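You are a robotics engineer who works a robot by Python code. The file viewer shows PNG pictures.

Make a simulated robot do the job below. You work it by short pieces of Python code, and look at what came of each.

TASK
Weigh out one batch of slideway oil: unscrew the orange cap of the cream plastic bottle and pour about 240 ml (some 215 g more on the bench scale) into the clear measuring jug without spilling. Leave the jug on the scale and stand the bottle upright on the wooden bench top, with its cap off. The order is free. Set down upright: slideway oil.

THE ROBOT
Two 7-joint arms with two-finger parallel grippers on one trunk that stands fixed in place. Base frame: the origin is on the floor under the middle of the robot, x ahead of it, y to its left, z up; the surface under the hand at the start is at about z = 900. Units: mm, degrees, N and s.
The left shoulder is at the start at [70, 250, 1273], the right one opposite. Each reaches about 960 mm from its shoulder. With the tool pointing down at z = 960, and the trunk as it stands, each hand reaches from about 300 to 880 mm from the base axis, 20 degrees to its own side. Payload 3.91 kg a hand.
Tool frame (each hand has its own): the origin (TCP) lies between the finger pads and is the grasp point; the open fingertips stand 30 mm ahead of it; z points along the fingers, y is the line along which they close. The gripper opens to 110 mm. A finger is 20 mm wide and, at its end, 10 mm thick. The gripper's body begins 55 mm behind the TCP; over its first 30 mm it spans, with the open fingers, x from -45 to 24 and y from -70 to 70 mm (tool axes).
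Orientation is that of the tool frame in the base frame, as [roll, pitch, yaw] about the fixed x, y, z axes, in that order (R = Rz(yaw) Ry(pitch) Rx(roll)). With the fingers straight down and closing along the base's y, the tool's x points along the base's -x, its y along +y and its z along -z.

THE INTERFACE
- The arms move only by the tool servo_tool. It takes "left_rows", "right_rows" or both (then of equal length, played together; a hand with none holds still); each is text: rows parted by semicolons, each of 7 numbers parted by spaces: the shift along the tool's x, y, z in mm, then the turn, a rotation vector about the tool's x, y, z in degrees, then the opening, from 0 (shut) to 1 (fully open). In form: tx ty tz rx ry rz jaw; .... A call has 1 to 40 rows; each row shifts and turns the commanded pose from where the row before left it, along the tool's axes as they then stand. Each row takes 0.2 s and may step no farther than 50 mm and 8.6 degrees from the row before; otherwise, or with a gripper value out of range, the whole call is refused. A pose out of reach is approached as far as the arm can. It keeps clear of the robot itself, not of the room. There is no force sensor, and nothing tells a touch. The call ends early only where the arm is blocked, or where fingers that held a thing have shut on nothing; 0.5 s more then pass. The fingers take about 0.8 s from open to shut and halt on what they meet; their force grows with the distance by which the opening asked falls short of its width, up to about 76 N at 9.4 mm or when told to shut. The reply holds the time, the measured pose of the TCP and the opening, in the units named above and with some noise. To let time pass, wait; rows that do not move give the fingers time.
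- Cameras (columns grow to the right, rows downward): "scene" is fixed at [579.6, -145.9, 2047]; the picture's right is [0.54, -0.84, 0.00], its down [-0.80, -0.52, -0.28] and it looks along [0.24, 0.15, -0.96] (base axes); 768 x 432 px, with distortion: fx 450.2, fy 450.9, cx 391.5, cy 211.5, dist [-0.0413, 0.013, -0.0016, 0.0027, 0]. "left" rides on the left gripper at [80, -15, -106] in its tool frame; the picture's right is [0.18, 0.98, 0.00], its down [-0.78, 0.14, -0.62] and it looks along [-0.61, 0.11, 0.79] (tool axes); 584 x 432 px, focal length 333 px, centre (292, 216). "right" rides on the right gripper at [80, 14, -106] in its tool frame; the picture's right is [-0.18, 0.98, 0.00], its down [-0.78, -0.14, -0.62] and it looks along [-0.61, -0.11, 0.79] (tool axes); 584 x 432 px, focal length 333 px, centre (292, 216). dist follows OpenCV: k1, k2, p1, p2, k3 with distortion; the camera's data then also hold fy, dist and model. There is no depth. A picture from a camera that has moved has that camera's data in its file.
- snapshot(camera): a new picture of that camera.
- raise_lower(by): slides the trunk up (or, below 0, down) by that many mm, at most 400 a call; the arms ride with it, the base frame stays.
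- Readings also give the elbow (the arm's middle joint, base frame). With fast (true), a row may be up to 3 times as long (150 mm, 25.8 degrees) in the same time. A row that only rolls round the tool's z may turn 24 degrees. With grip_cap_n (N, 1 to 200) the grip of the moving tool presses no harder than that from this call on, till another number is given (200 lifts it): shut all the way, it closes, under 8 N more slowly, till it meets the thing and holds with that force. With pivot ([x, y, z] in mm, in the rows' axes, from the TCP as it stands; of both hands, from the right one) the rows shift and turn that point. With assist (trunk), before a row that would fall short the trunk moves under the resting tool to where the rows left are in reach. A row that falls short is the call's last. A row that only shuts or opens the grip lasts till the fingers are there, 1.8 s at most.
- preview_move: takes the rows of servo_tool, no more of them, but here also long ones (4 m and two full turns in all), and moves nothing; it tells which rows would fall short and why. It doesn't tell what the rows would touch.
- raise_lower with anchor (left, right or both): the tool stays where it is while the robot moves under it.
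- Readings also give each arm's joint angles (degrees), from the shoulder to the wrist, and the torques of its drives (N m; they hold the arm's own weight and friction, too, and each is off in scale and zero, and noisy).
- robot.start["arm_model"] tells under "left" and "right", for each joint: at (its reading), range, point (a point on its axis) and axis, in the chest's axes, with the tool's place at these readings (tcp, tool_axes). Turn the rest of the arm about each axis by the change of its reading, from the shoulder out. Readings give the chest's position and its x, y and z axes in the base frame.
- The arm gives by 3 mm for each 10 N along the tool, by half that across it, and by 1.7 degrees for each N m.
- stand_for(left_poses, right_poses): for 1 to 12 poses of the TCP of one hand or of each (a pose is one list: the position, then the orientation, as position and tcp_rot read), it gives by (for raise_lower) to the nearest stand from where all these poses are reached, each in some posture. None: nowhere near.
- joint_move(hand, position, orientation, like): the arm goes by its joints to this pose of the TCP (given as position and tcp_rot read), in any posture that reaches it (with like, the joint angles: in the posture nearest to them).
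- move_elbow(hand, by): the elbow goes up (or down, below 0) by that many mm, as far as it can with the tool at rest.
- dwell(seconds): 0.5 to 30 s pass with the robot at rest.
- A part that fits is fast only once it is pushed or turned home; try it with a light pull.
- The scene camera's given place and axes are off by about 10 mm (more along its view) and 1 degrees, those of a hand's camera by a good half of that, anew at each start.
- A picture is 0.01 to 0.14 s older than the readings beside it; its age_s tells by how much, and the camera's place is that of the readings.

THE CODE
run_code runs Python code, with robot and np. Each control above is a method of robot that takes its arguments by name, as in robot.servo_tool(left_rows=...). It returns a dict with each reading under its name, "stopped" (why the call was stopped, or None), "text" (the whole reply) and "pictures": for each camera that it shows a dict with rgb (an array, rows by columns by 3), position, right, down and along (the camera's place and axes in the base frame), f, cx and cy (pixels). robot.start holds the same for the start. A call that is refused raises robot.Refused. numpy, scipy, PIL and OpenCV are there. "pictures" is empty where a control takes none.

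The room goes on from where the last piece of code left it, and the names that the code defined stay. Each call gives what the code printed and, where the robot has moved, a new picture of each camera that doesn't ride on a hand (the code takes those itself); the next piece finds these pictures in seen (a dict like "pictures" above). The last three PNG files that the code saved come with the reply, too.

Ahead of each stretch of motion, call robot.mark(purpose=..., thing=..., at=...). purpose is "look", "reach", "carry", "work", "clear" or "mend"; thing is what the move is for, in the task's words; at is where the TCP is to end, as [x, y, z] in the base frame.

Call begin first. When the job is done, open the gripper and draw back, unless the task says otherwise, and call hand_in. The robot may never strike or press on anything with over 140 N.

Request:
begin()

```text
The code runs in /workdir/runs/start0.
clock: 0.0
left_position: [548.4, 63.9, 1334.0]
left_tcp_rot: [180.0, -0.1, -180.0]
left_opening: 110.1
left_joint angles: [102.9, 21.9, -68.7, 91.4, 103.8, -115.2, 74.8]
left_joint torques: [21.52, 1.86, 6.23, -3.13, -0.03, -0.1, -0.25]
left_elbow: [434.6, 381.2, 1367.2]
right_position: [559.4, -432.7, 1348.1]
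right_tcp_rot: [179.9, -0.1, -179.9]
right_opening: 110.0
right_joint angles: [-23.4, 133.5, 29.9, 87.9, -50.9, 90.4, -161.6]
right_joint torques: [11.09, 14.98, 9.74, -6.79, -0.16, 0.08, -0.16]
right_elbow: [196.9, -535.1, 1525.3]
trunk travel left (down, up): [-708.0, 232.0]
chest position: [5.4, -0.2, 1272.0]
chest axes: [[1.0, 0.0, -0.0038], [0.0, 1.0, 0.0011], [0.0038, -0.0011, 1.0]]
at 0 s; pictures: scene
```

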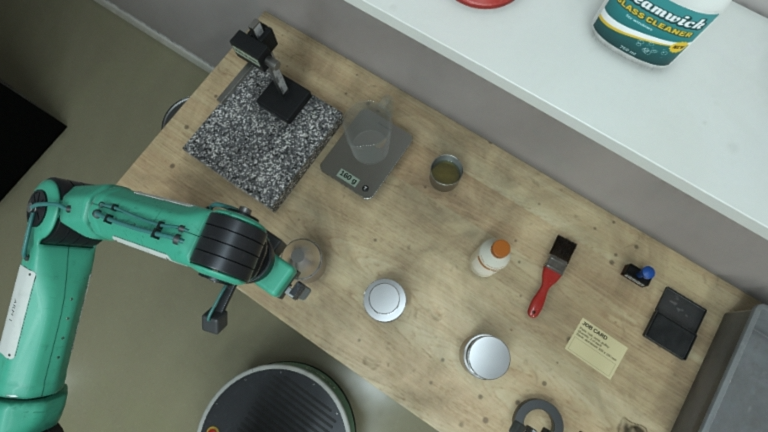

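```python
from PIL import Image
import cv2, json
print(robot.start.keys())
print(robot.start['text'])
print(json.dumps(robot.start['arm_model'],default=str))
P={}
for c in ['scene','left','right']:
    r=robot.snapshot(camera=c); p=r['pictures'][c]; P[c]=p
    print(c,{k:v for k,v in p.items() if k!='rgb'})
    im=Image.fromarray(p['rgb']); im.resize((im.width*2,im.height*2),Image.LANCZOS).save(c+'.png')
```

```text
dict_keys(['stopped', 'text', 'clock', 'left_position', 'left_tcp_rot', 'left_opening', 'left_joint angles', 'left_joint torques', 'left_elbow', 'right_position', 'right_tcp_rot', 'right_opening', 'right_joint angles', 'right_joint torques', 'right_elbow', 'trunk travel left (down, up)', 'chest position', 'chest axes', 'pictures', 'arm_model'])
clock: 0.0
left_position: [548.4, 63.9, 1334.0]
left_tcp_rot: [180.0, -0.1, -180.0]
left_opening: 110.1
left_joint angles: [102.9, 21.9, -68.7, 91.4, 103.8, -115.2, 74.8]
left_joint torques: [21.52, 1.86, 6.23, -3.13, -0.03, -0.1, -0.25]
left_elbow: [434.6, 381.2, 1367.2]
right_position: [559.4, -432.7, 1348.1]
right_tcp_rot: [179.9, -0.1, -179.9]
right_opening: 110.0
right_joint angles: [-23.4, 133.5, 29.9, 87.9, -50.9, 90.4, -161.6]
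right_joint torques: [11.09, 14.98, 9.74, -6.79, -0.16, 0.08, -0.16]
right_elbow: [196.9, -535.1, 1525.3]
trunk travel left (down, up): [-708.0, 232.0]
chest position: [5.4, -0.2, 1272.0]
chest axes: [[1.0, 0.0, -0.0038], [0.0, 1.0, 0.0011], [0.0038, -0.0011, 1.0]]
{"left": {"at": [102.88, 21.9, -68.69, 91.36, 103.76, -115.21, 74.83], "range": [[-66.0, 170.0], [-23.0, 147.0], [-147.0, 147.0], [2.0, 144.0], [-164.0, 164.0], [-115.0, 115.0], [-172.0, 172.0]], "point": [[65.2, 175.8, 0.4], [65.2, 251.4, 0.3], [173.6, 296.2, 25.5], [431.8, 383.4, 92.9], [477.7, 287.1, 148.1], [536.8, 67.6, 255.9], [537.1, 67.5, 200.9]], "axis": [[0.0, -1.0, 0.0011], [-0.2266, 0.001, 0.974], [-0.9037, -0.3733, -0.2098], [0.3431, -0.3381, -0.8763], [-0.2347, 0.8725, -0.4285], [-0.965, -0.2622, -0.0054], [-0.0059, 0.0014, 1.0]], "slides": [false, false, false, false, false, false, false], "tcp": [537.9, 67.4, 65.9], "tool_axes": [[-1.0, -0.0005, -0.0059], [-0.0005, 1.0, -0.0014], [0.0059, -0.0014, -1.0]]}, "right": {"at": [-23.45, 133.46, 29.86, 87.94, -50.93, 90.37, -161.57], "range": [[-66.0, 170.0], [-23.0, 147.0], [-147.0, 147.0], [2.0, 144.0], [-164.0, 164.0], [-115.0, 115.0], [-172.0, 172.0]], "point": [[65.2, -173.0, 0.8], [65.2, -248.6, 0.9], [97.7, -335.7, 76.8], [192.5, -531.9, 253.8], [309.5, -509.2, 267.9], [548.2, -429.6, 271.0], [548.6, -429.7, 216.0]], "axis": [[0.0, -1.0, 0.0011], [-0.9189, 0.0004, 0.3944], [0.2713, -0.7252, 0.6328], [-0.2092, 0.5973, 0.7742], [0.9486, 0.3162, 0.0124], [-0.3162, 0.9487, -0.0032], [0.0066, -0.0012, -1.0]], "slides": [false, false, false, false, false, false, false], "tcp": [549.5, -429.8, 81.0], "tool_axes": [[-1.0, -0.0001, -0.0066], [-0.0001, 1.0, -0.0012], [0.0066, -0.0012, -1.0]]}}
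scene {'position': array([ 579.6, -145.9, 2047. ]), 'right': array([ 0.544 , -0.8391,  0.    ]), 'down': array([-0.8045, -0.5216, -0.284 ]), 'along': array([ 0.2383,  0.1545, -0.9588]), 'f': 450.2, 'cx': 391.5, 'cy': 211.5, 'fy': 450.9, 'dist': array([-0.0413,  0.013 , -0.0016,  0.0027,  0.    ]), 'model': 'radial', 'age_s': 0.027}
left {'position': array([ 468.2,   47.9, 1440.6]), 'right': array([-1.787e-01,  9.839e-01,  8.000e-04]), 'down': array([0.7762, 0.1404, 0.6147]), 'along': array([ 0.6047,  0.1105, -0.7887]), 'f': 332.6, 'cx': 292.0, 'cy': 216.0, 'age_s': 0.018}
right {'position': array([ 479.9, -418.8, 1453.3]), 'right': array([0.1782, 0.984 , 0.0026]), 'down': array([ 0.7749, -0.142 ,  0.6159]), 'along': array([ 0.6064, -0.1077, -0.7878]), 'f': 332.6, 'cx': 292.0, 'cy': 216.0, 'age_s': 0.035}
at 0 s; pictures: scene.png, left.png, right.png
```

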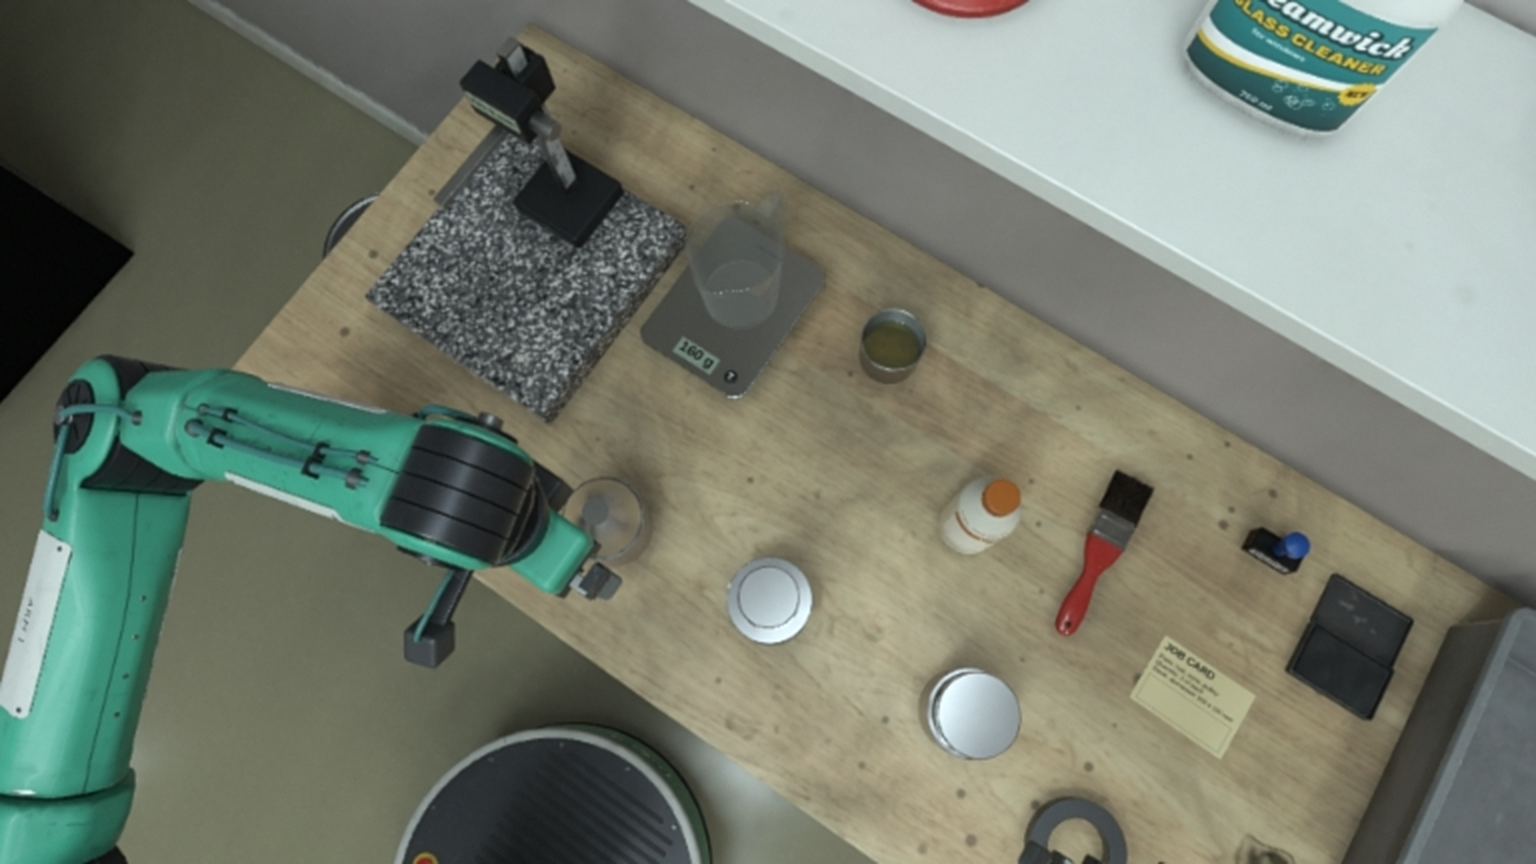

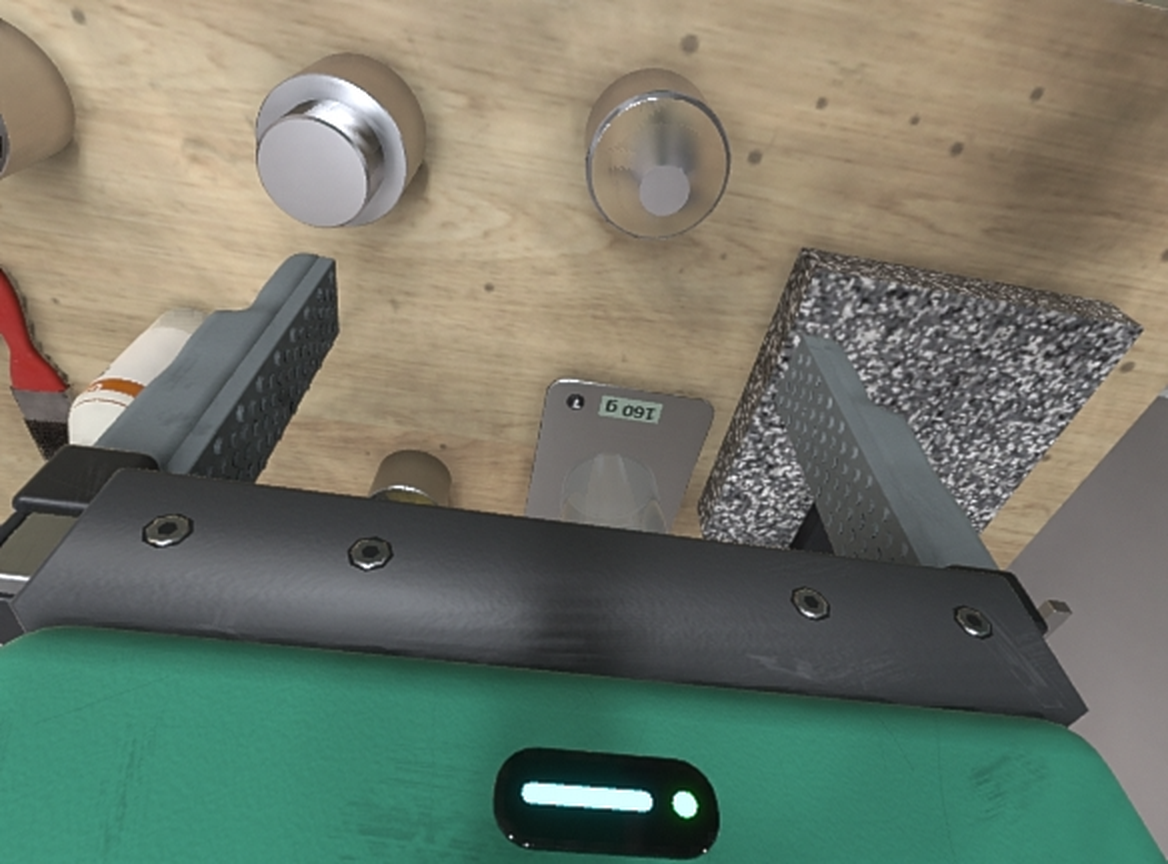

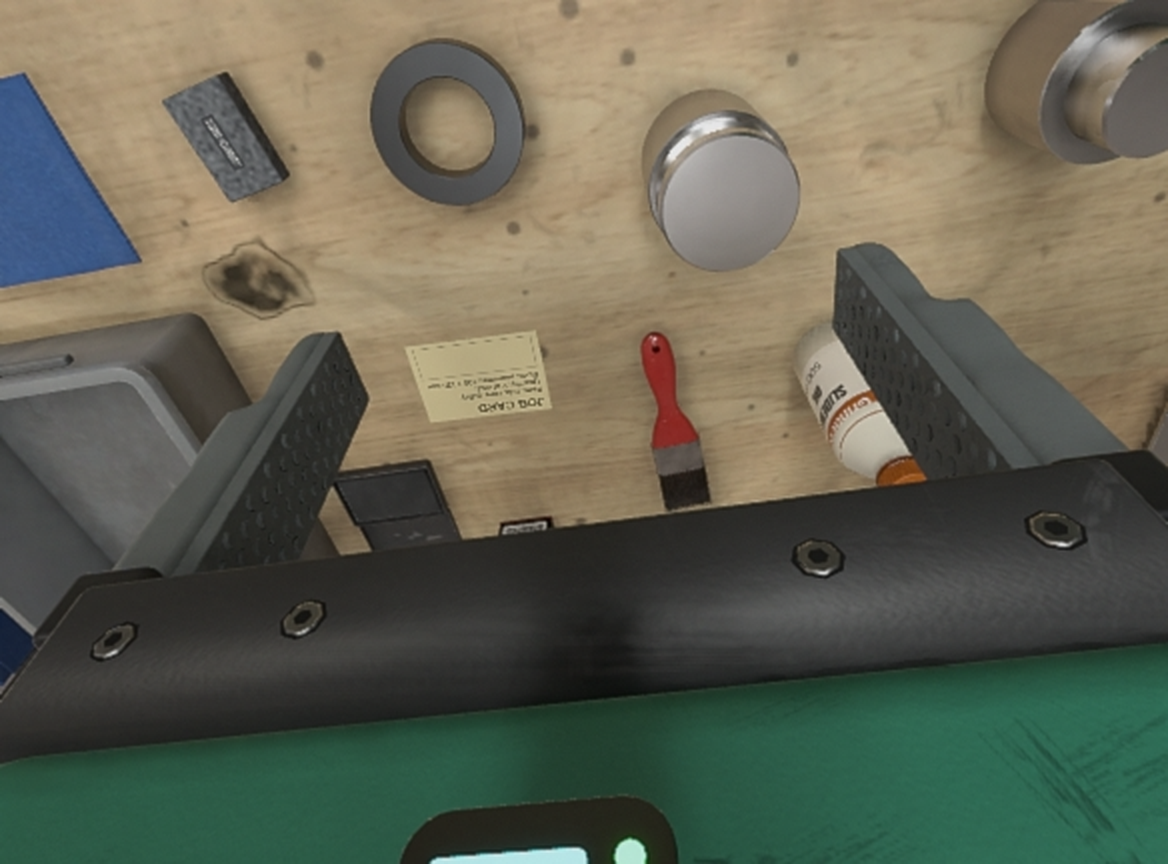

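```python
from scipy.spatial.transform import Rotation as Rot, Slerp
np.set_printoptions(precision=1,suppress=True,linewidth=160)
def KD(p):
    return np.array([[p['f'],0,p['cx']],[0,p.get('fy',p['f']),p['cy']],[0,0,1.]]), np.array(p.get('dist',np.zeros(5)),float)
def Rc(p): return np.array([p['right'],p['down'],p['along']]).T
def ray(p,u,v):
    K,D=KD(p); x=cv2.undistortPoints(np.array([[[u,v]]],float),K,D)[0,0]
    d=Rc(p)@np.array([x[0],x[1],1]); return np.array(p['position'],float),d/np.linalg.norm(d)
def onz(p,u,v,z):
    o,d=ray(p,u,v); return o+d*(z-o[2])/d[2]
def proj(p,X):
    X=np.atleast_2d(np.array(X,float)); K,D=KD(p)
    c=(X-p['position'])@Rc(p)
    return cv2.projectPoints(c,np.zeros(3),np.zeros(3),K,D)[0][:,0]
def tri(*obs):
    A=np.zeros((3,3));b=np.zeros(3);rs=[ray(*o) for o in obs]
    for o,d in rs:
        M=np.eye(3)-np.outer(d,d);A+=M;b+=M@o
    X=np.linalg.solve(A,b)
    return X,[round(float(np.linalg.norm(np.cross(X-o,d))),1) for o,d in rs]
def snap(c,n=1):
    ps=[robot.snapshot(camera=c)['pictures'][c] for i in range(n)]
    p=dict(ps[-1]); p['rgb']=np.mean([q['rgb'] for q in ps],0).round().astype(np.uint8)
    for k in ['position','right','down','along']: p[k]=np.mean([q[k] for q in ps],0)
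    return p
def crop(p,box,s,name,grid=20):
    x0,y0,x1,y1=box
    im=cv2.resize(p['rgb'][y0:y1,x0:x1],None,fx=s,fy=s,interpolation=cv2.INTER_CUBIC)
    if grid:
        for x in range((x0//grid+1)*grid,x1,grid):
            X=int((x-x0+.5)*s); cv2.line(im,(X,0),(X,8),(255,255,0),1); cv2.putText(im,str(x),(X-12,20),0,0.4,(255,255,0),1)
        for y in range((y0//grid+1)*grid,y1,grid):
            Y=int((y-y0+.5)*s); cv2.line(im,(0,Y),(8,Y),(255,255,0),1); cv2.putText(im,str(y),(10,Y+4),0,0.4,(255,255,0),1)
    if name: Image.fromarray(im).save(name)
    return im
S0=snap('scene',8);L0=snap('left',6);R0=snap('right',6)
crop(S0,(305,80,475,210),7,'a.png',10);crop(S0,(440,215,540,300),10,'b.png',10);crop(R0,(370,140,490,260),8,'c.png',10)
for n,o in dict(cyl2top=[(S0,384.5,299),(L0,156,85)],cyl3top=[(S0,488,357),(R0,365,101)],tare=[(S0,365,188),(L0,287.5,201)],brushhole=[(S0,533,313.5),(R0,327,174.5)],card1=[(S0,611,378),(R0,203,173.5)],card2=[(S0,583,318),(R0,275.5,204)],cyl1top=[(S0,297.5,255),(L0,332,95)],gran=[(S0,184,148),(L0,571,164)]).items():
    print(n,*tri(*o))
```

```text
cyl2top [ 640.1  -88.5 1006.1] [18.0, 18.0]
cyl3top [ 672.3 -344.5  957.1] [6.2, 6.2]
tare [887.  129.2 854.8] [17.0, 17.0]
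brushhole [ 841.7 -410.2  862.4] [0.8, 0.8]
card1 [ 817.  -674.6  815.7] [3.3, 3.3]
card2 [ 906.8 -531.7  845.5] [0.7, 0.7]
cyl1top [624.7 151.7 940.5] [17.1, 17.1]
gran [708.2 691.2 813.6] [5.4, 5.4]
at 0 s; pictures: a.png, b.png, c.png
```

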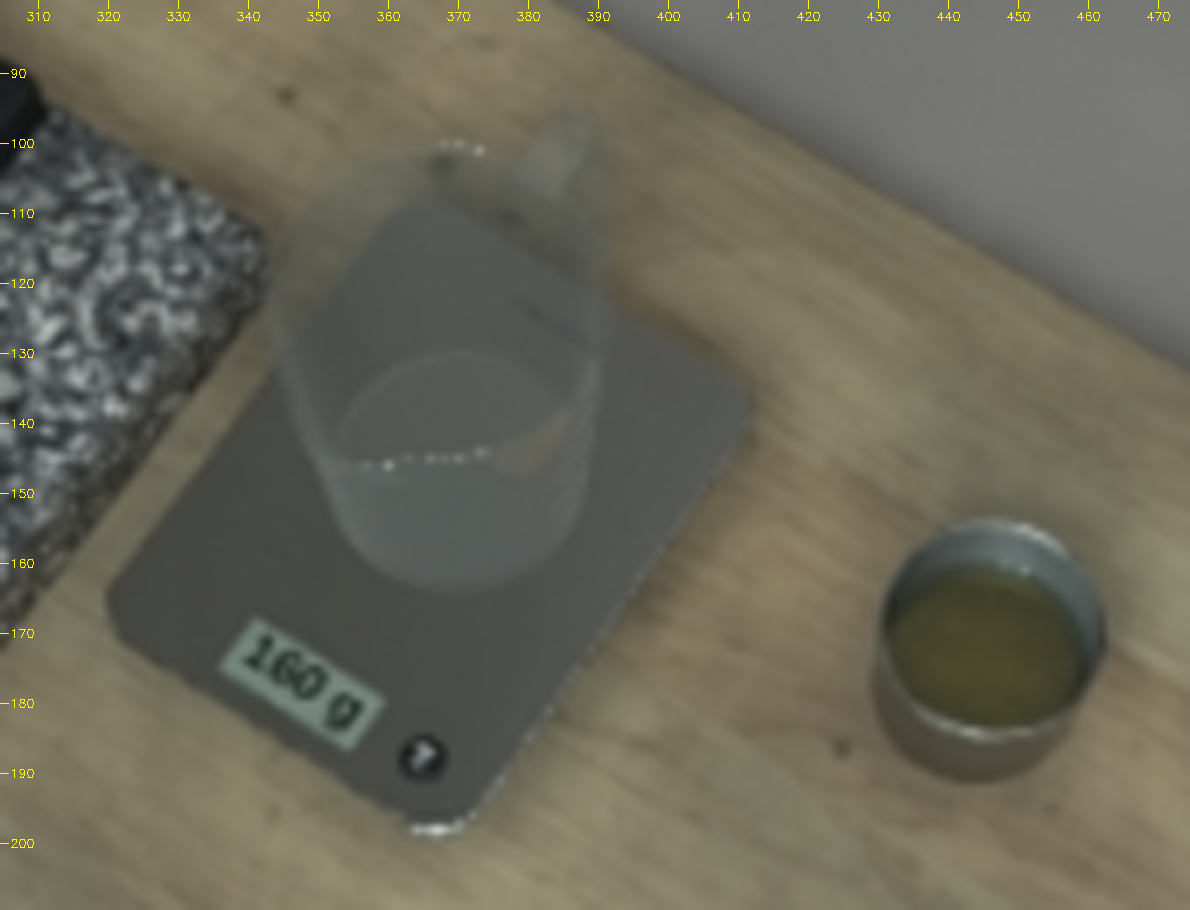

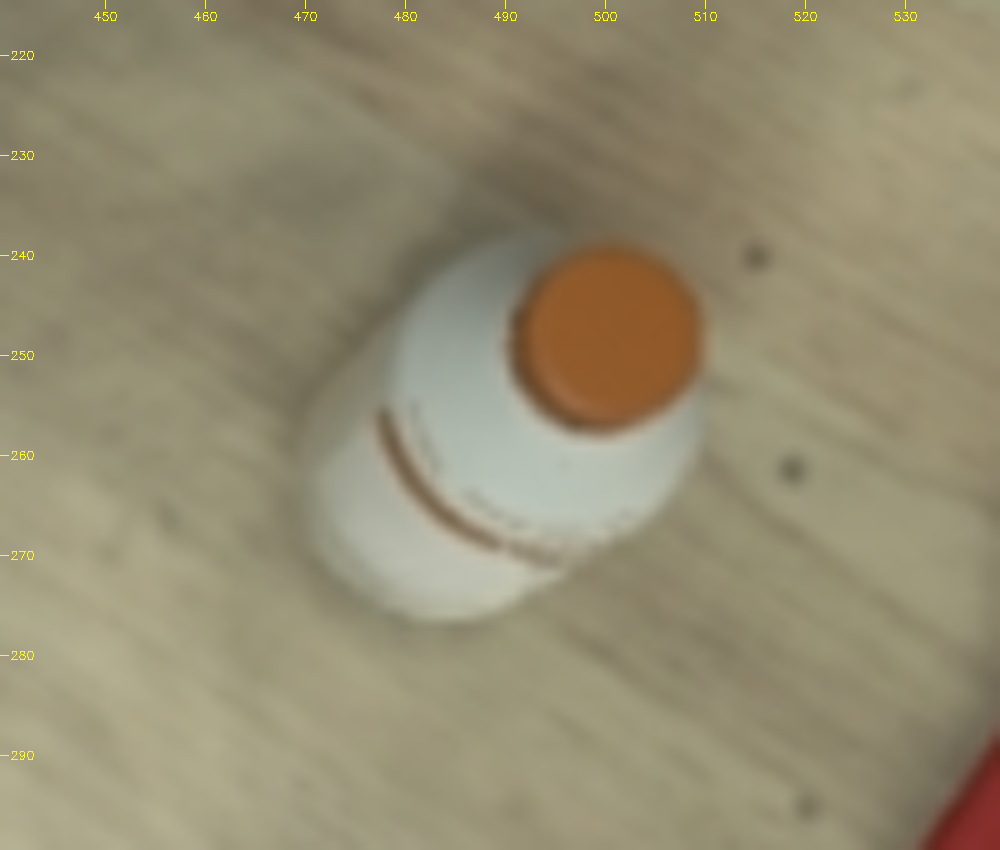

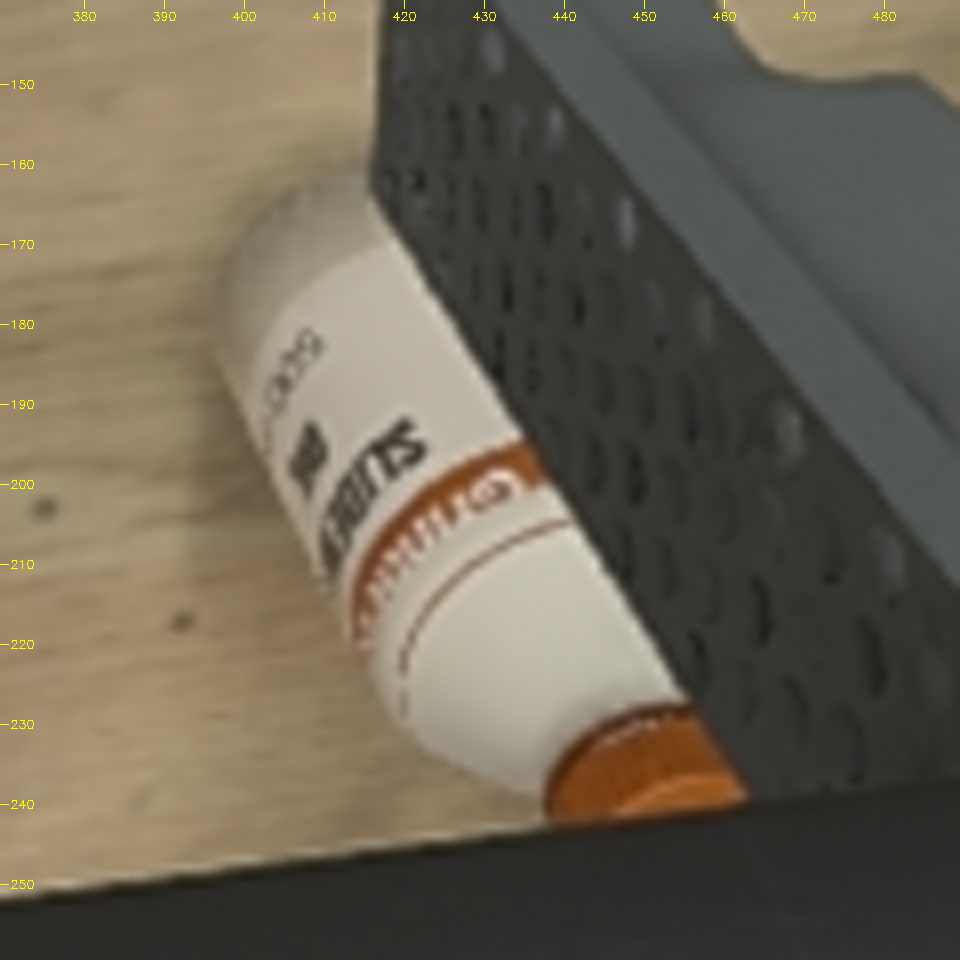

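```python
def ortho(p,z,xr=(450,1200),yr=(-750,650),s=1.0):
    xs=np.arange(xr[1],xr[0],-1/s);ys=np.arange(yr[1],yr[0],-1/s)
    X,Y=np.meshgrid(xs,ys,indexing='ij');W=np.stack([X,Y,np.full_like(X,z)],-1).reshape(-1,3)
    c=(W-p['position'])@Rc(p);x=c[:,0]/c[:,2];y=c[:,1]/c[:,2];K,D=KD(p);r2=x*x+y*y
    k=1+D[0]*r2+D[1]*r2*r2
    xd=x*k+2*D[2]*x*y+D[3]*(r2+2*x*x);yd=y*k+D[2]*(r2+2*y*y)+2*D[3]*x*y
    u=(K[0,0]*xd+K[0,2]).reshape(X.shape).astype(np.float32);v=(K[1,1]*yd+K[1,2]).reshape(X.shape).astype(np.float32)
    return cv2.remap(p['rgb'],u,v,cv2.INTER_CUBIC)
def gridon(im,xr=(450,1200),yr=(-750,650),s=1.0):
    im=im.copy()
    for x in range(-(-xr[0]//100)*100,xr[1],100):
        cv2.putText(im,str(x),(2,int((xr[1]-x)*s)+4),0,0.45,(255,0,0),1)
        for y in range(-(-yr[0]//100)*100,yr[1],100):
            cv2.drawMarker(im,(int((yr[1]-y)*s),int((xr[1]-x)*s)),(255,0,0),0,7,1)
            cv2.putText(im,str(y),(int((yr[1]-y)*s)-15,12),0,0.45,(255,0,0),1)
    return im
for n,p in zip('abc',[S0,L0,R0]): Image.fromarray(gridon(ortho(p,900))).save(n+'.png')
```

```text
at 0 s; pictures: a.png, b.png, c.png
```

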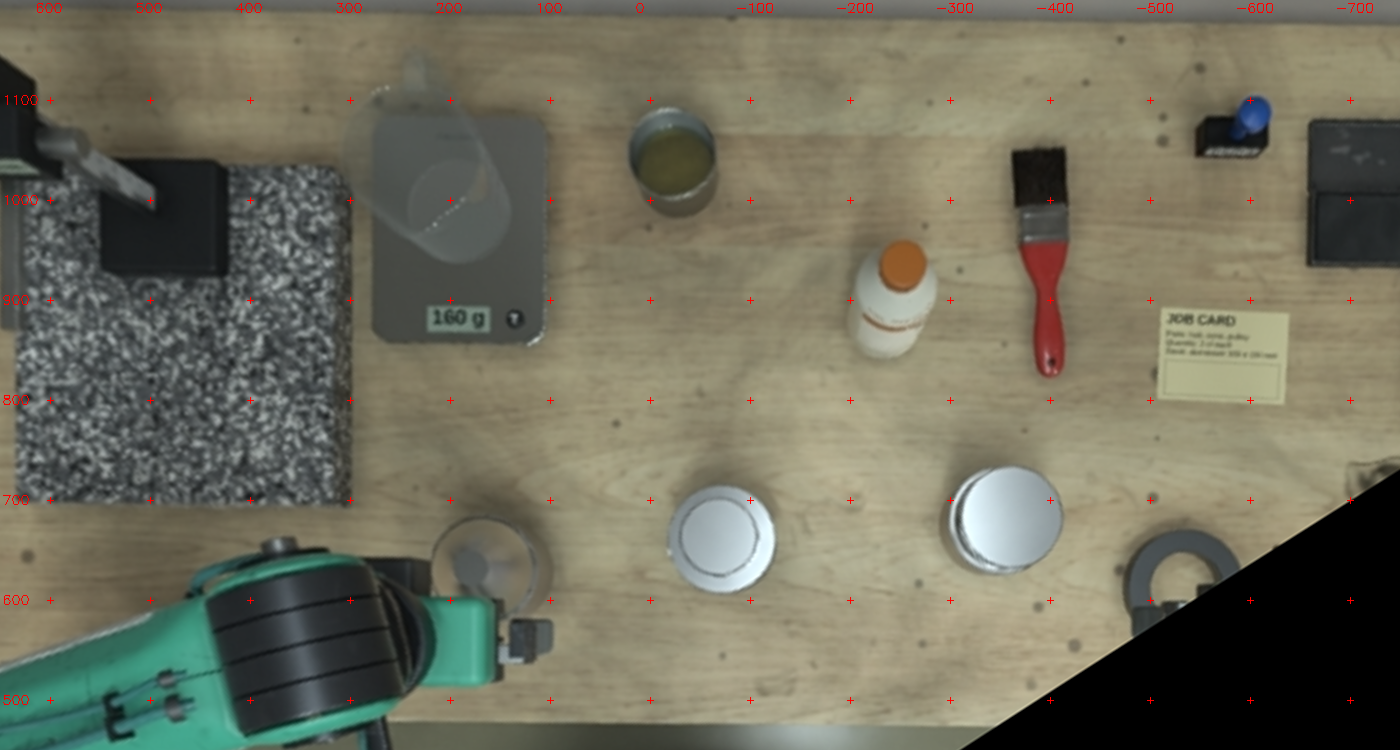

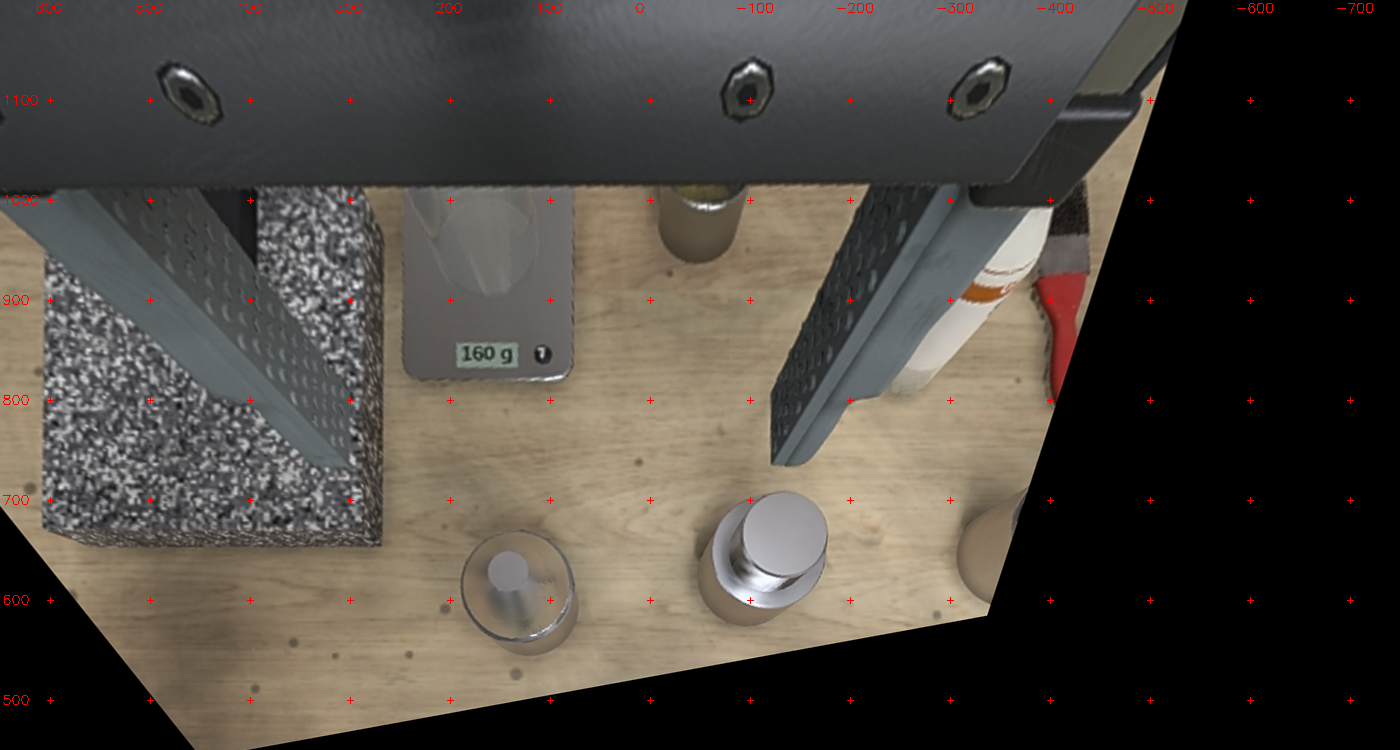

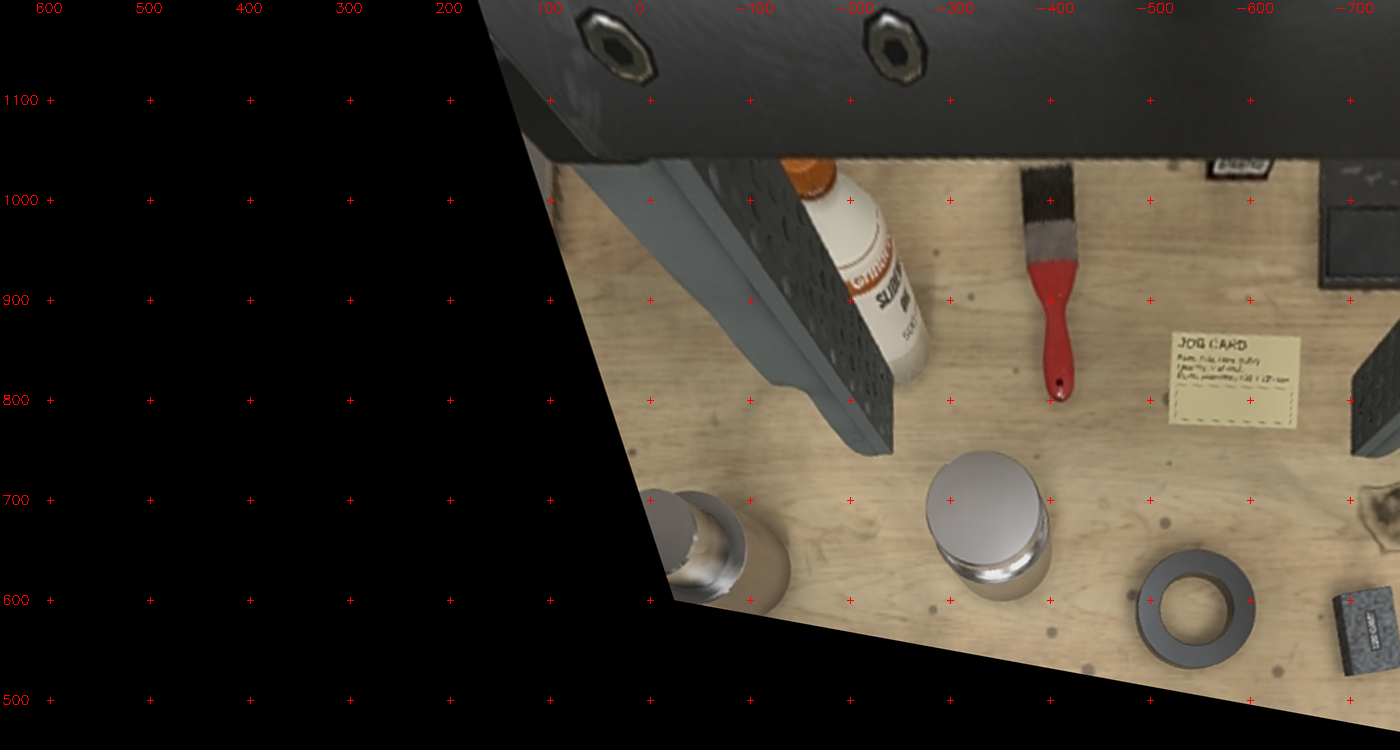

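```python
from scipy.optimize import least_squares
def o2px(p,c,r): return proj(p,[1200-r,650-c,900])[0]
def refine(p,uv,rad=4):
    g=cv2.cvtColor(p['rgb'],cv2.COLOR_RGB2GRAY).astype(float);u,v=uv
    for it in range(3):
        iu,iv=int(round(u)),int(round(v));w=g[iv-rad:iv+rad+1,iu-rad:iu+rad+1]
        bg=np.percentile(w,70);d=np.clip(bg-w-0.35*(bg-w.min()),0,None)
        yy,xx=np.mgrid[-rad:rad+1,-rad:rad+1];u=iu+(d*xx).sum()/d.sum();v=iv+(d*yy).sum()/d.sum()
    return np.array([u,v])
V={'S0':('S',S0),'L0':('L',L0),'R0':('R',R0)}
sp=dict(A=dict(S0=(616,423),L0=(639,462),R0=(632,453)),B=dict(S0=(651,227),L0=(669,273)),C=dict(S0=(919,583),L0=(937,615),R0=(932,609)),D=dict(S0=(1003,344),L0=(1018,380),R0=(1015,370)),E=dict(S0=(1038,606),R0=(1051,632)),G=dict(S0=(1152,498),R0=(1165,523)),H=dict(S0=(959,270),R0=(971,297)),I=dict(S0=(925,225),R0=(936,252)))
OBS={}
for k,d in sp.items():
    OBS[k]={}
    for v,cr in d.items():
        a=o2px(V[v][1],*cr)
        try: b=refine(V[v][1],a,3 if k in 'ABD' else 4)
        except Exception: b=a
        OBS[k][v]=b if np.linalg.norm(a-b)<1.5 else a
for k,d in dict(c1=dict(S0=(1160,307),R0=(1172,332)),c2=dict(S0=(1289,313),R0=(1301,337)),c3=dict(S0=(1284,404),R0=(1296,428)),c4=dict(S0=(1157,398),R0=(1169,423)),_tare=dict(S0=(514,319),L0=(542,354)),_cyl2=dict(S0=(719,537),L0=(785,533)),_cyl3=dict(S0=(1011,517),R0=(983,507)),_cyl1=dict(S0=(472,565),L0=(508,571)),_gr=dict(S0=(17,501),L0=(43,528))).items():
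    OBS[k]={v:o2px(V[v][1],*cr) for v,cr in d.items()}
CAL={c:np.zeros(6) for c in 'SLR'}
def corr(p,e):
    q=dict(p);R=Rc(p);U,_,W=np.linalg.svd(R);R=U@W
    q['position']=np.array(p['position'])+R@e[:3];R2=R@Rot.from_rotvec(np.radians(e[3:])).as_matrix()
    q['right'],q['down'],q['along']=R2.T;return q
def C(v): return corr(V[v][1],CAL[V[v][0]])
def bundle(extra=None):
    global ZT,PT
    ks=list(OBS);x0=[np.zeros(18),[900]]+[onz(V[list(OBS[k])[0]][1],*list(OBS[k].values())[0],900) if k[0]!='_' else tri(*[(V[v][1],*uv) for v,uv in OBS[k].items()])[0] for k in ks]
    hv=[v for v in V if V[v][0]!='S'];x0=np.concatenate(x0+[np.zeros(6*len(hv))]);n0=19+3*len(ks)
    def f(x,ret=False):
        cal=dict(zip('SLR',x[:18].reshape(3,6)));cs={v:corr(p,cal[c]+(x[n0+6*hv.index(v):n0+6*hv.index(v)+6] if c!='S' else 0)) for v,(c,p) in V.items()}
        r=[cal['S']/[6,6,10,.6,.6,.6],cal['L']/[3,3,5,.35,.35,.35],cal['R']/[3,3,5,.35,.35,.35],[(x[18]-900)/10],(x[n0:].reshape(-1,6)/[.3,.3,.3,.06,.06,.06]).ravel()];es={}
        for i,k in enumerate(ks):
            X=x[19+3*i:22+3*i]
            if k[0]!='_': r.append([(X[2]-x[18])/.3])
            for v,uv in OBS[k].items():
                e=proj(cs[v],X)[0]-uv;r.append(e/(.4 if k[0]!='_' else .7));es[k,v]=e
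        if extra: r+=extra(cal,cs)
        return es if ret else np.concatenate(r)
    s=least_squares(f,x0,loss='soft_l1',f_scale=2);x=s.x
    for c,e in zip('SLR',x[:18].reshape(3,6)): CAL[c]=e;print(c,np.round(e,2).tolist())
    cov=np.linalg.inv(s.jac.T@s.jac);sd=np.sqrt(np.diag(cov))
    ZT=x[18];PT={k:x[19+3*i:22+3*i] for i,k in enumerate(ks)};print('ZT',ZT,sd[18],'sd pt',sd[19:22])
    print({k:np.round(e,1).tolist() for k,e in f(x,True).items() if np.linalg.norm(e)>.8})
bundle();print(PT)
crop(L0,(120,110,200,190),10,'a.png',10);crop(L0,(370,150,450,230),10,'b.png',10)
```

```text
S [-0.13, 9.71, 9.28, -1.29, -0.13, -0.18]
L [2.29, 2.02, -2.84, -0.47, 0.12, 0.22]
R [-1.28, 0.48, 3.36, 0.4, 0.03, -0.0]
ZT 899.120672911409 6.00741060712019 sd pt [4.8 3.6 6. ]
{}
{'A': array([745. ,  15.8, 899.1]), 'B': array([938.1, -15.7, 899.1]), 'C': array([ 588.7, -283.5,  899.1]), 'D': array([ 826. , -366.8,  899.1]), 'E': array([ 566.1, -402.2,  899.1]), 'G': array([ 674.5, -515.2,  899.1]), 'H': array([ 897.8, -322.1,  899.1]), 'I': array([ 941.4, -286.8,  899.1]), 'c1': array([ 863.2, -521.5,  899.1]), 'c2': array([ 858.1, -649.6,  899.1]), 'c3': array([ 768.3, -645.3,  899.1]), 'c4': array([ 773.4, -519. ,  899.1]), '_tare': array([842.8, 111.6, 916.5]), '_cyl2': array([ 627.8,  -92.4, 1017.1]), '_cyl3': array([ 646.8, -352.2, 1014.3]), '_cyl1': array([ 602.4,  129.2, 1004.3]), '_gr': array([661.9, 572.1, 945.9])}
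at 0 s; pictures: a.png, b.png
```

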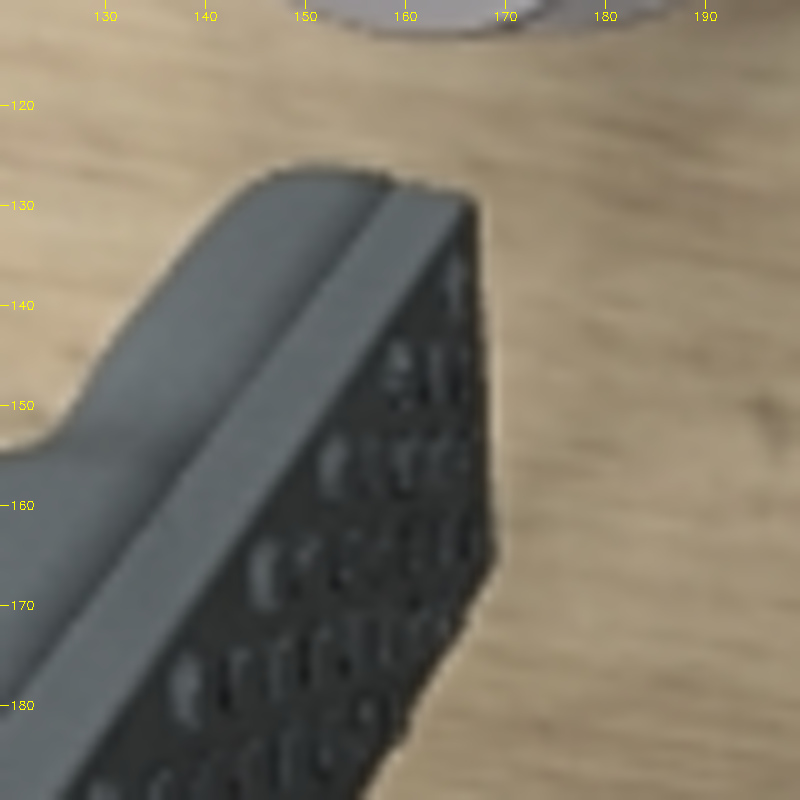

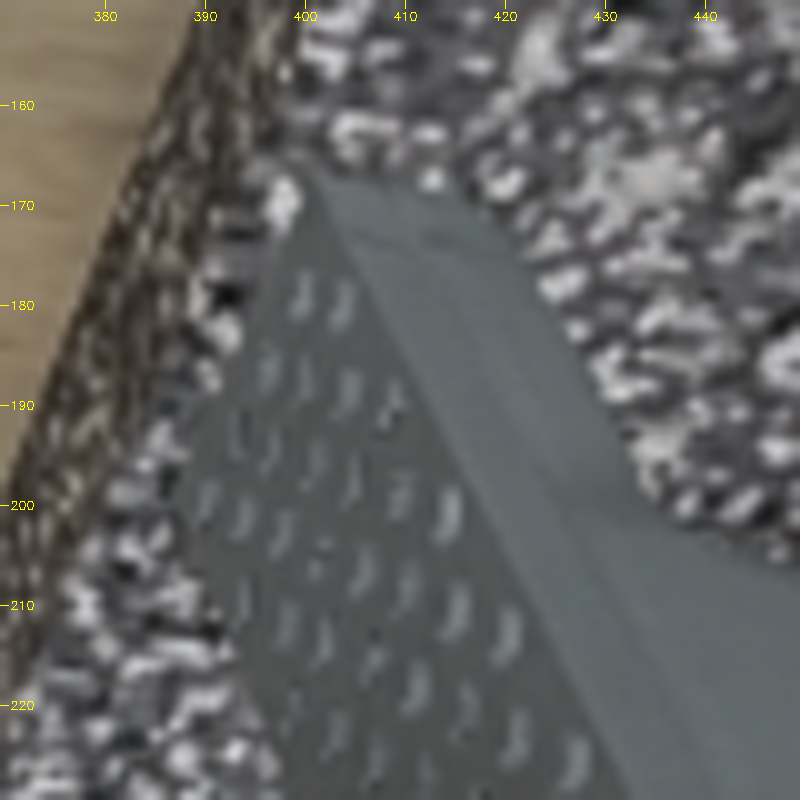

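```python
def pose(r,h): return np.array(r[h+'_position'],float),Rot.from_euler('xyz',r[h+'_tcp_rot'],degrees=True).as_matrix()
tips=np.array([[10,-55,30],[-10,-55,30],[10,55,30],[-10,55,30.]])
for h,v in [('left','L0'),('right','R0')]:
    t,R=pose(robot.start,h);print(proj(V[v][1],t+tips@R.T),proj(C(v),t+tips@R.T)); print('scene',proj(C('S0'),t+tips@R.T))
a=crop(R0,(130,150,210,230),8,None,10);b=crop(R0,(390,105,470,185),8,None,10)
Image.fromarray(np.hstack([a,b])).save('a.png');crop(S0,(255,225,335,310),10,'b.png',10)
print(robot.snapshot(camera='left').keys())
```

```text
[[175.6 136.2]
 [177.  175. ]
 [412.4 174.9]
 [396.9 208.1]] [[171.4 130.7]
 [173.3 169.1]
 [404.8 168.2]
 [390.  201.2]]
scene [[297.7 296.8]
 [305.  286.3]
 [244.1 259.5]
 [251.4 249.5]]
[[173.3 174.1]
 [189.  207.7]
 [413.2 134.5]
 [411.4 173.8]] [[173.4 174.5]
 [189.3 208.9]
 [418.7 133.9]
 [416.5 174.2]]
scene [[579.7 479.2]
 [586.  466.5]
 [513.3 435.1]
 [519.9 422.9]]
dict_keys(['stopped', 'text', 'taken', 'pictures'])
at 0 s; pictures: a.png, b.png
```

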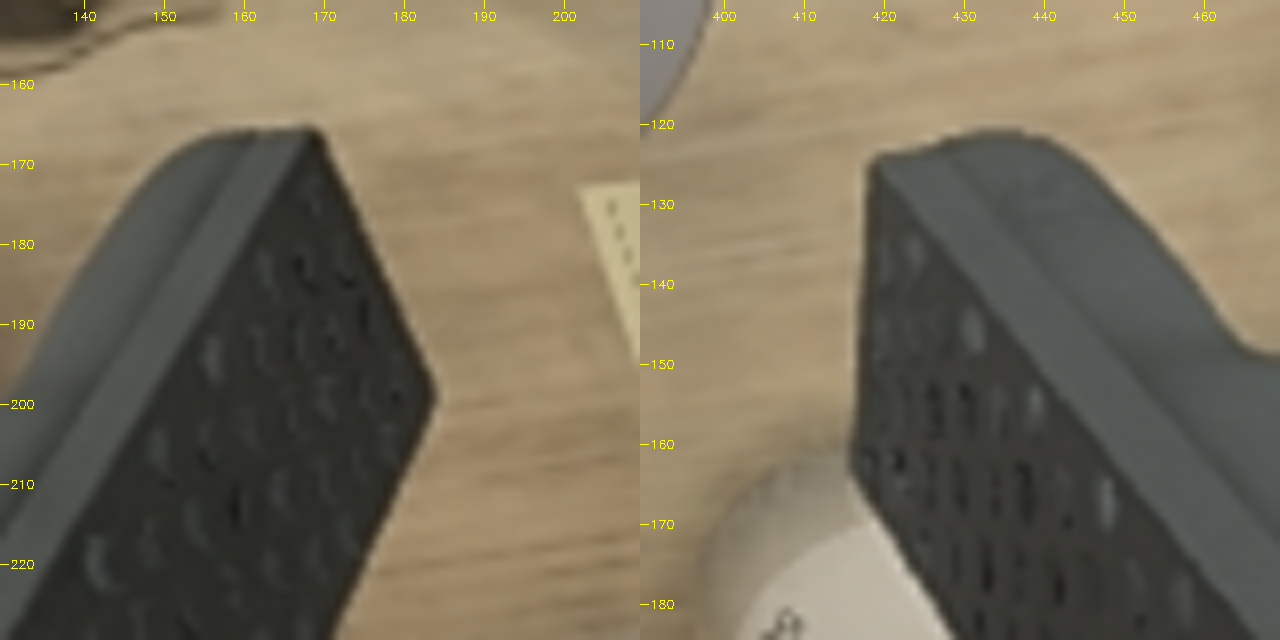

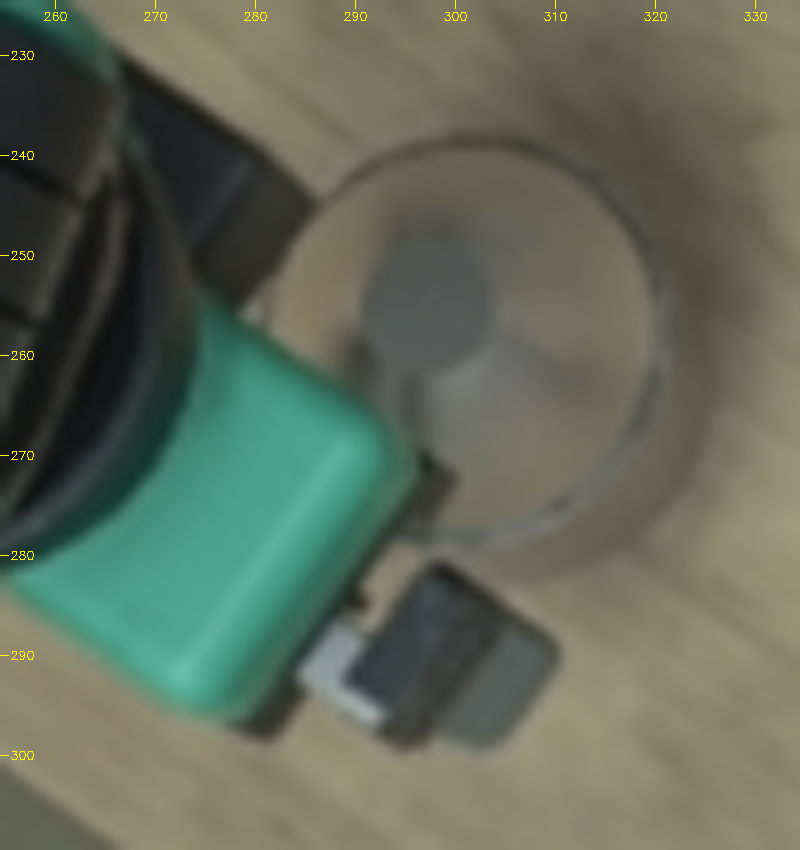

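```python
TIP={'L':np.array([[167,129],[169,165.5],[401,167],[386.5,199]]),'R':np.array([[169.3,165.3],[184,199.5],[418.3,124],[415.6,163]])}
def ex(cal,cs):
    r=[]
    for h,c,v in [('left','L','L0'),('right','R','R0')]:
        t,R=pose(robot.start,h);r.append(((proj(corr(V[v][1],cal[c]),t+tips@R.T)-TIP[c])/2.0).ravel())
    return r
bundle(ex);print(PT)
def circ(c,r,n=60,R=np.eye(3)):
    a=np.linspace(0,2*np.pi,n);return np.array(c)+np.stack([r*np.cos(a),r*np.sin(a),0*a],1)@R.T
def over(p,box,s,curves,name=None,col=(0,255,255)):
    im=crop(p,box,s,None,20)
    for c in curves:
        uv=(proj(p,c)-box[:2]+.5)*s
        for q in uv:
            if np.all(np.abs(q)<5000): cv2.circle(im,(int(q[0]),int(q[1])),1,col,-1)
    if name: Image.fromarray(im).save(name)
    return im
s=C('S0')
for z in [1060,1070,1080,1090,1100]: print(z,onz(s,501,247.7,z),np.linalg.norm(onz(s,492.5,247.7,z)-onz(s,509.7,247.7,z)))
print('base',onz(s,484,263,ZT))
print('jug base',onz(s,370,147,922),np.linalg.norm(onz(s,352,147,922)-onz(s,388,147,922)))
for z in [1030,1040,1050,1060,1070,1080]: print(z,onz(s,367,123,z),np.linalg.norm(onz(s,343,123,z)-onz(s,391,123,z)))
print('tin',onz(s,444,177,ZT),[onz(s,446.5,169.5,z) for z in (950,960,970)])
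print('shelf edge',[[onz(s,u,v,z) for u,v in [(362,0),(768,230)]] for z in (1300,1400,1500,1600)])
```

```text
S [0.45, 8.86, 6.52, -1.09, -0.16, -0.35]
L [3.79, 2.38, -2.41, -0.7, 0.24, 0.07]
R [-0.27, 4.65, 5.52, 0.45, 0.12, -0.12]
ZT 897.442337100284 3.3632742173484007 sd pt [2.8 1.7 3.4]
{}
{'A': array([749.1,  18.7, 897.4]), 'B': array([943.6, -12.4, 897.4]), 'C': array([ 592.9, -282.3,  897.4]), 'D': array([ 831.6, -365.5,  897.5]), 'E': array([ 570.6, -401.6,  897.5]), 'G': array([ 679.8, -514.8,  897.4]), 'H': array([ 903.5, -320.3,  897.5]), 'I': array([ 947.1, -284.8,  897.4]), 'c1': array([ 869.2, -520.7,  897.4]), 'c2': array([ 864.5, -649.2,  897.4]), 'c3': array([ 774.3, -645.1,  897.4]), 'c4': array([ 779. , -518.4,  897.4]), '_tare': array([847.1, 115.3, 914.9]), '_cyl2': array([ 631.2,  -90.7, 1015.1]), '_cyl3': array([ 651.1, -351.3, 1014.3]), '_cyl1': array([ 605.1,  132.2, 1001.6]), '_gr': array([663.9, 578.7, 943.2])}
1060 [ 862.4 -248.3 1060. ] 38.041170560532215
1070 [ 859.5 -247.3 1070. ] 37.65229361423889
1080 [ 856.5 -246.3 1080. ] 37.26341666794552
1090 [ 853.6 -245.3 1090. ] 36.874539721652226
1100 [ 850.6 -244.3 1100. ] 36.485662775358925
base [ 852.  -248.   897.4]
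jug base [948.5 166.7 922. ] 96.546565596239
1030 [ 960.9  178.  1030. ] 118.18081276314702
1040 [ 957.1  174.8 1040. ] 117.00865334748329
1050 [ 953.3  171.5 1050. ] 115.83649393181939
1060 [ 949.4  168.3 1060. ] 114.66433451615565
1070 [ 945.6  165.  1070. ] 113.49217510049193
1080 [ 941.8  161.8 1080. ] 112.32001568482815
tin [993.8 -41.1 897.4] [array([995.4, -40.8, 950. ]), array([991.5, -41.8, 960. ]), array([987.6, -42.8, 970. ])]
shelf edge [[array([1071.9,  248.6, 1300. ]), array([1068.8, -593.1, 1300. ])], [array([1004.5,  194.7, 1400. ]), array([1001.8, -533.1, 1400. ])], [array([ 937.1,  140.7, 1500. ]), array([ 934.8, -473. , 1500. ])], [array([ 869.7,   86.7, 1600. ]), array([ 867.8, -413. , 1600. ])]]
at 0 s; pictures: none, as the robot has not moved
```

```python
print('bench back',onz(s,400,91,ZT),onz(s,700,265,ZT),'front',onz(s,300,326,ZT))
for uv in [(740,3),(766,16)]:
    o,d=ray(s,*uv)
    print([o+d*(X-o[0])/d[0] for X in (1150,1170,1200)])
print('floor wall',onz(s,150,30,60),onz(s,150,36,0))
bx,by=853,-246
cv=[circ([bx,by,z],r) for z,r in [(899,35),(1000,35),(1035,35),(1070,18.5),(1087,18.5)]]
a=over(C('S0'),(450,220,530,290),7,cv);b=over(C('R0'),(380,150,480,248),5,cv);c=over(C('L0'),(20,140,120,238),5,cv)
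Image.fromarray(np.hstack([a,b,c])).save('a.png')
cv=[circ([949,168,z],r) for z,r in [(918,48),(1060,57)]]
a=over(C('S0'),(325,85,415,175),7,cv);b=over(C('L0'),(260,190,350,280),7,cv)
Image.fromarray(np.hstack([a,b])).save('b.png')
crop(S0,(570,0,768,120),5,'c.png')
```

```text
bench back [1145.7  198.8  897.4] [1152.1 -718.3  897.4] front [466.9  52.  897.4]
[array([1150. , -295.8, 1570.1]), array([1170. , -300.9, 1553.9]), array([1200. , -308.5, 1529.5])]
[array([1150. , -330.5, 1570.1]), array([1170. , -336.8, 1553.8]), array([1200. , -346.2, 1529.4])]
floor wall [1153.1 1750.4   60. ] [1142.3 1782.2    0. ]
at 0 s; pictures: a.png, b.png, c.png
```

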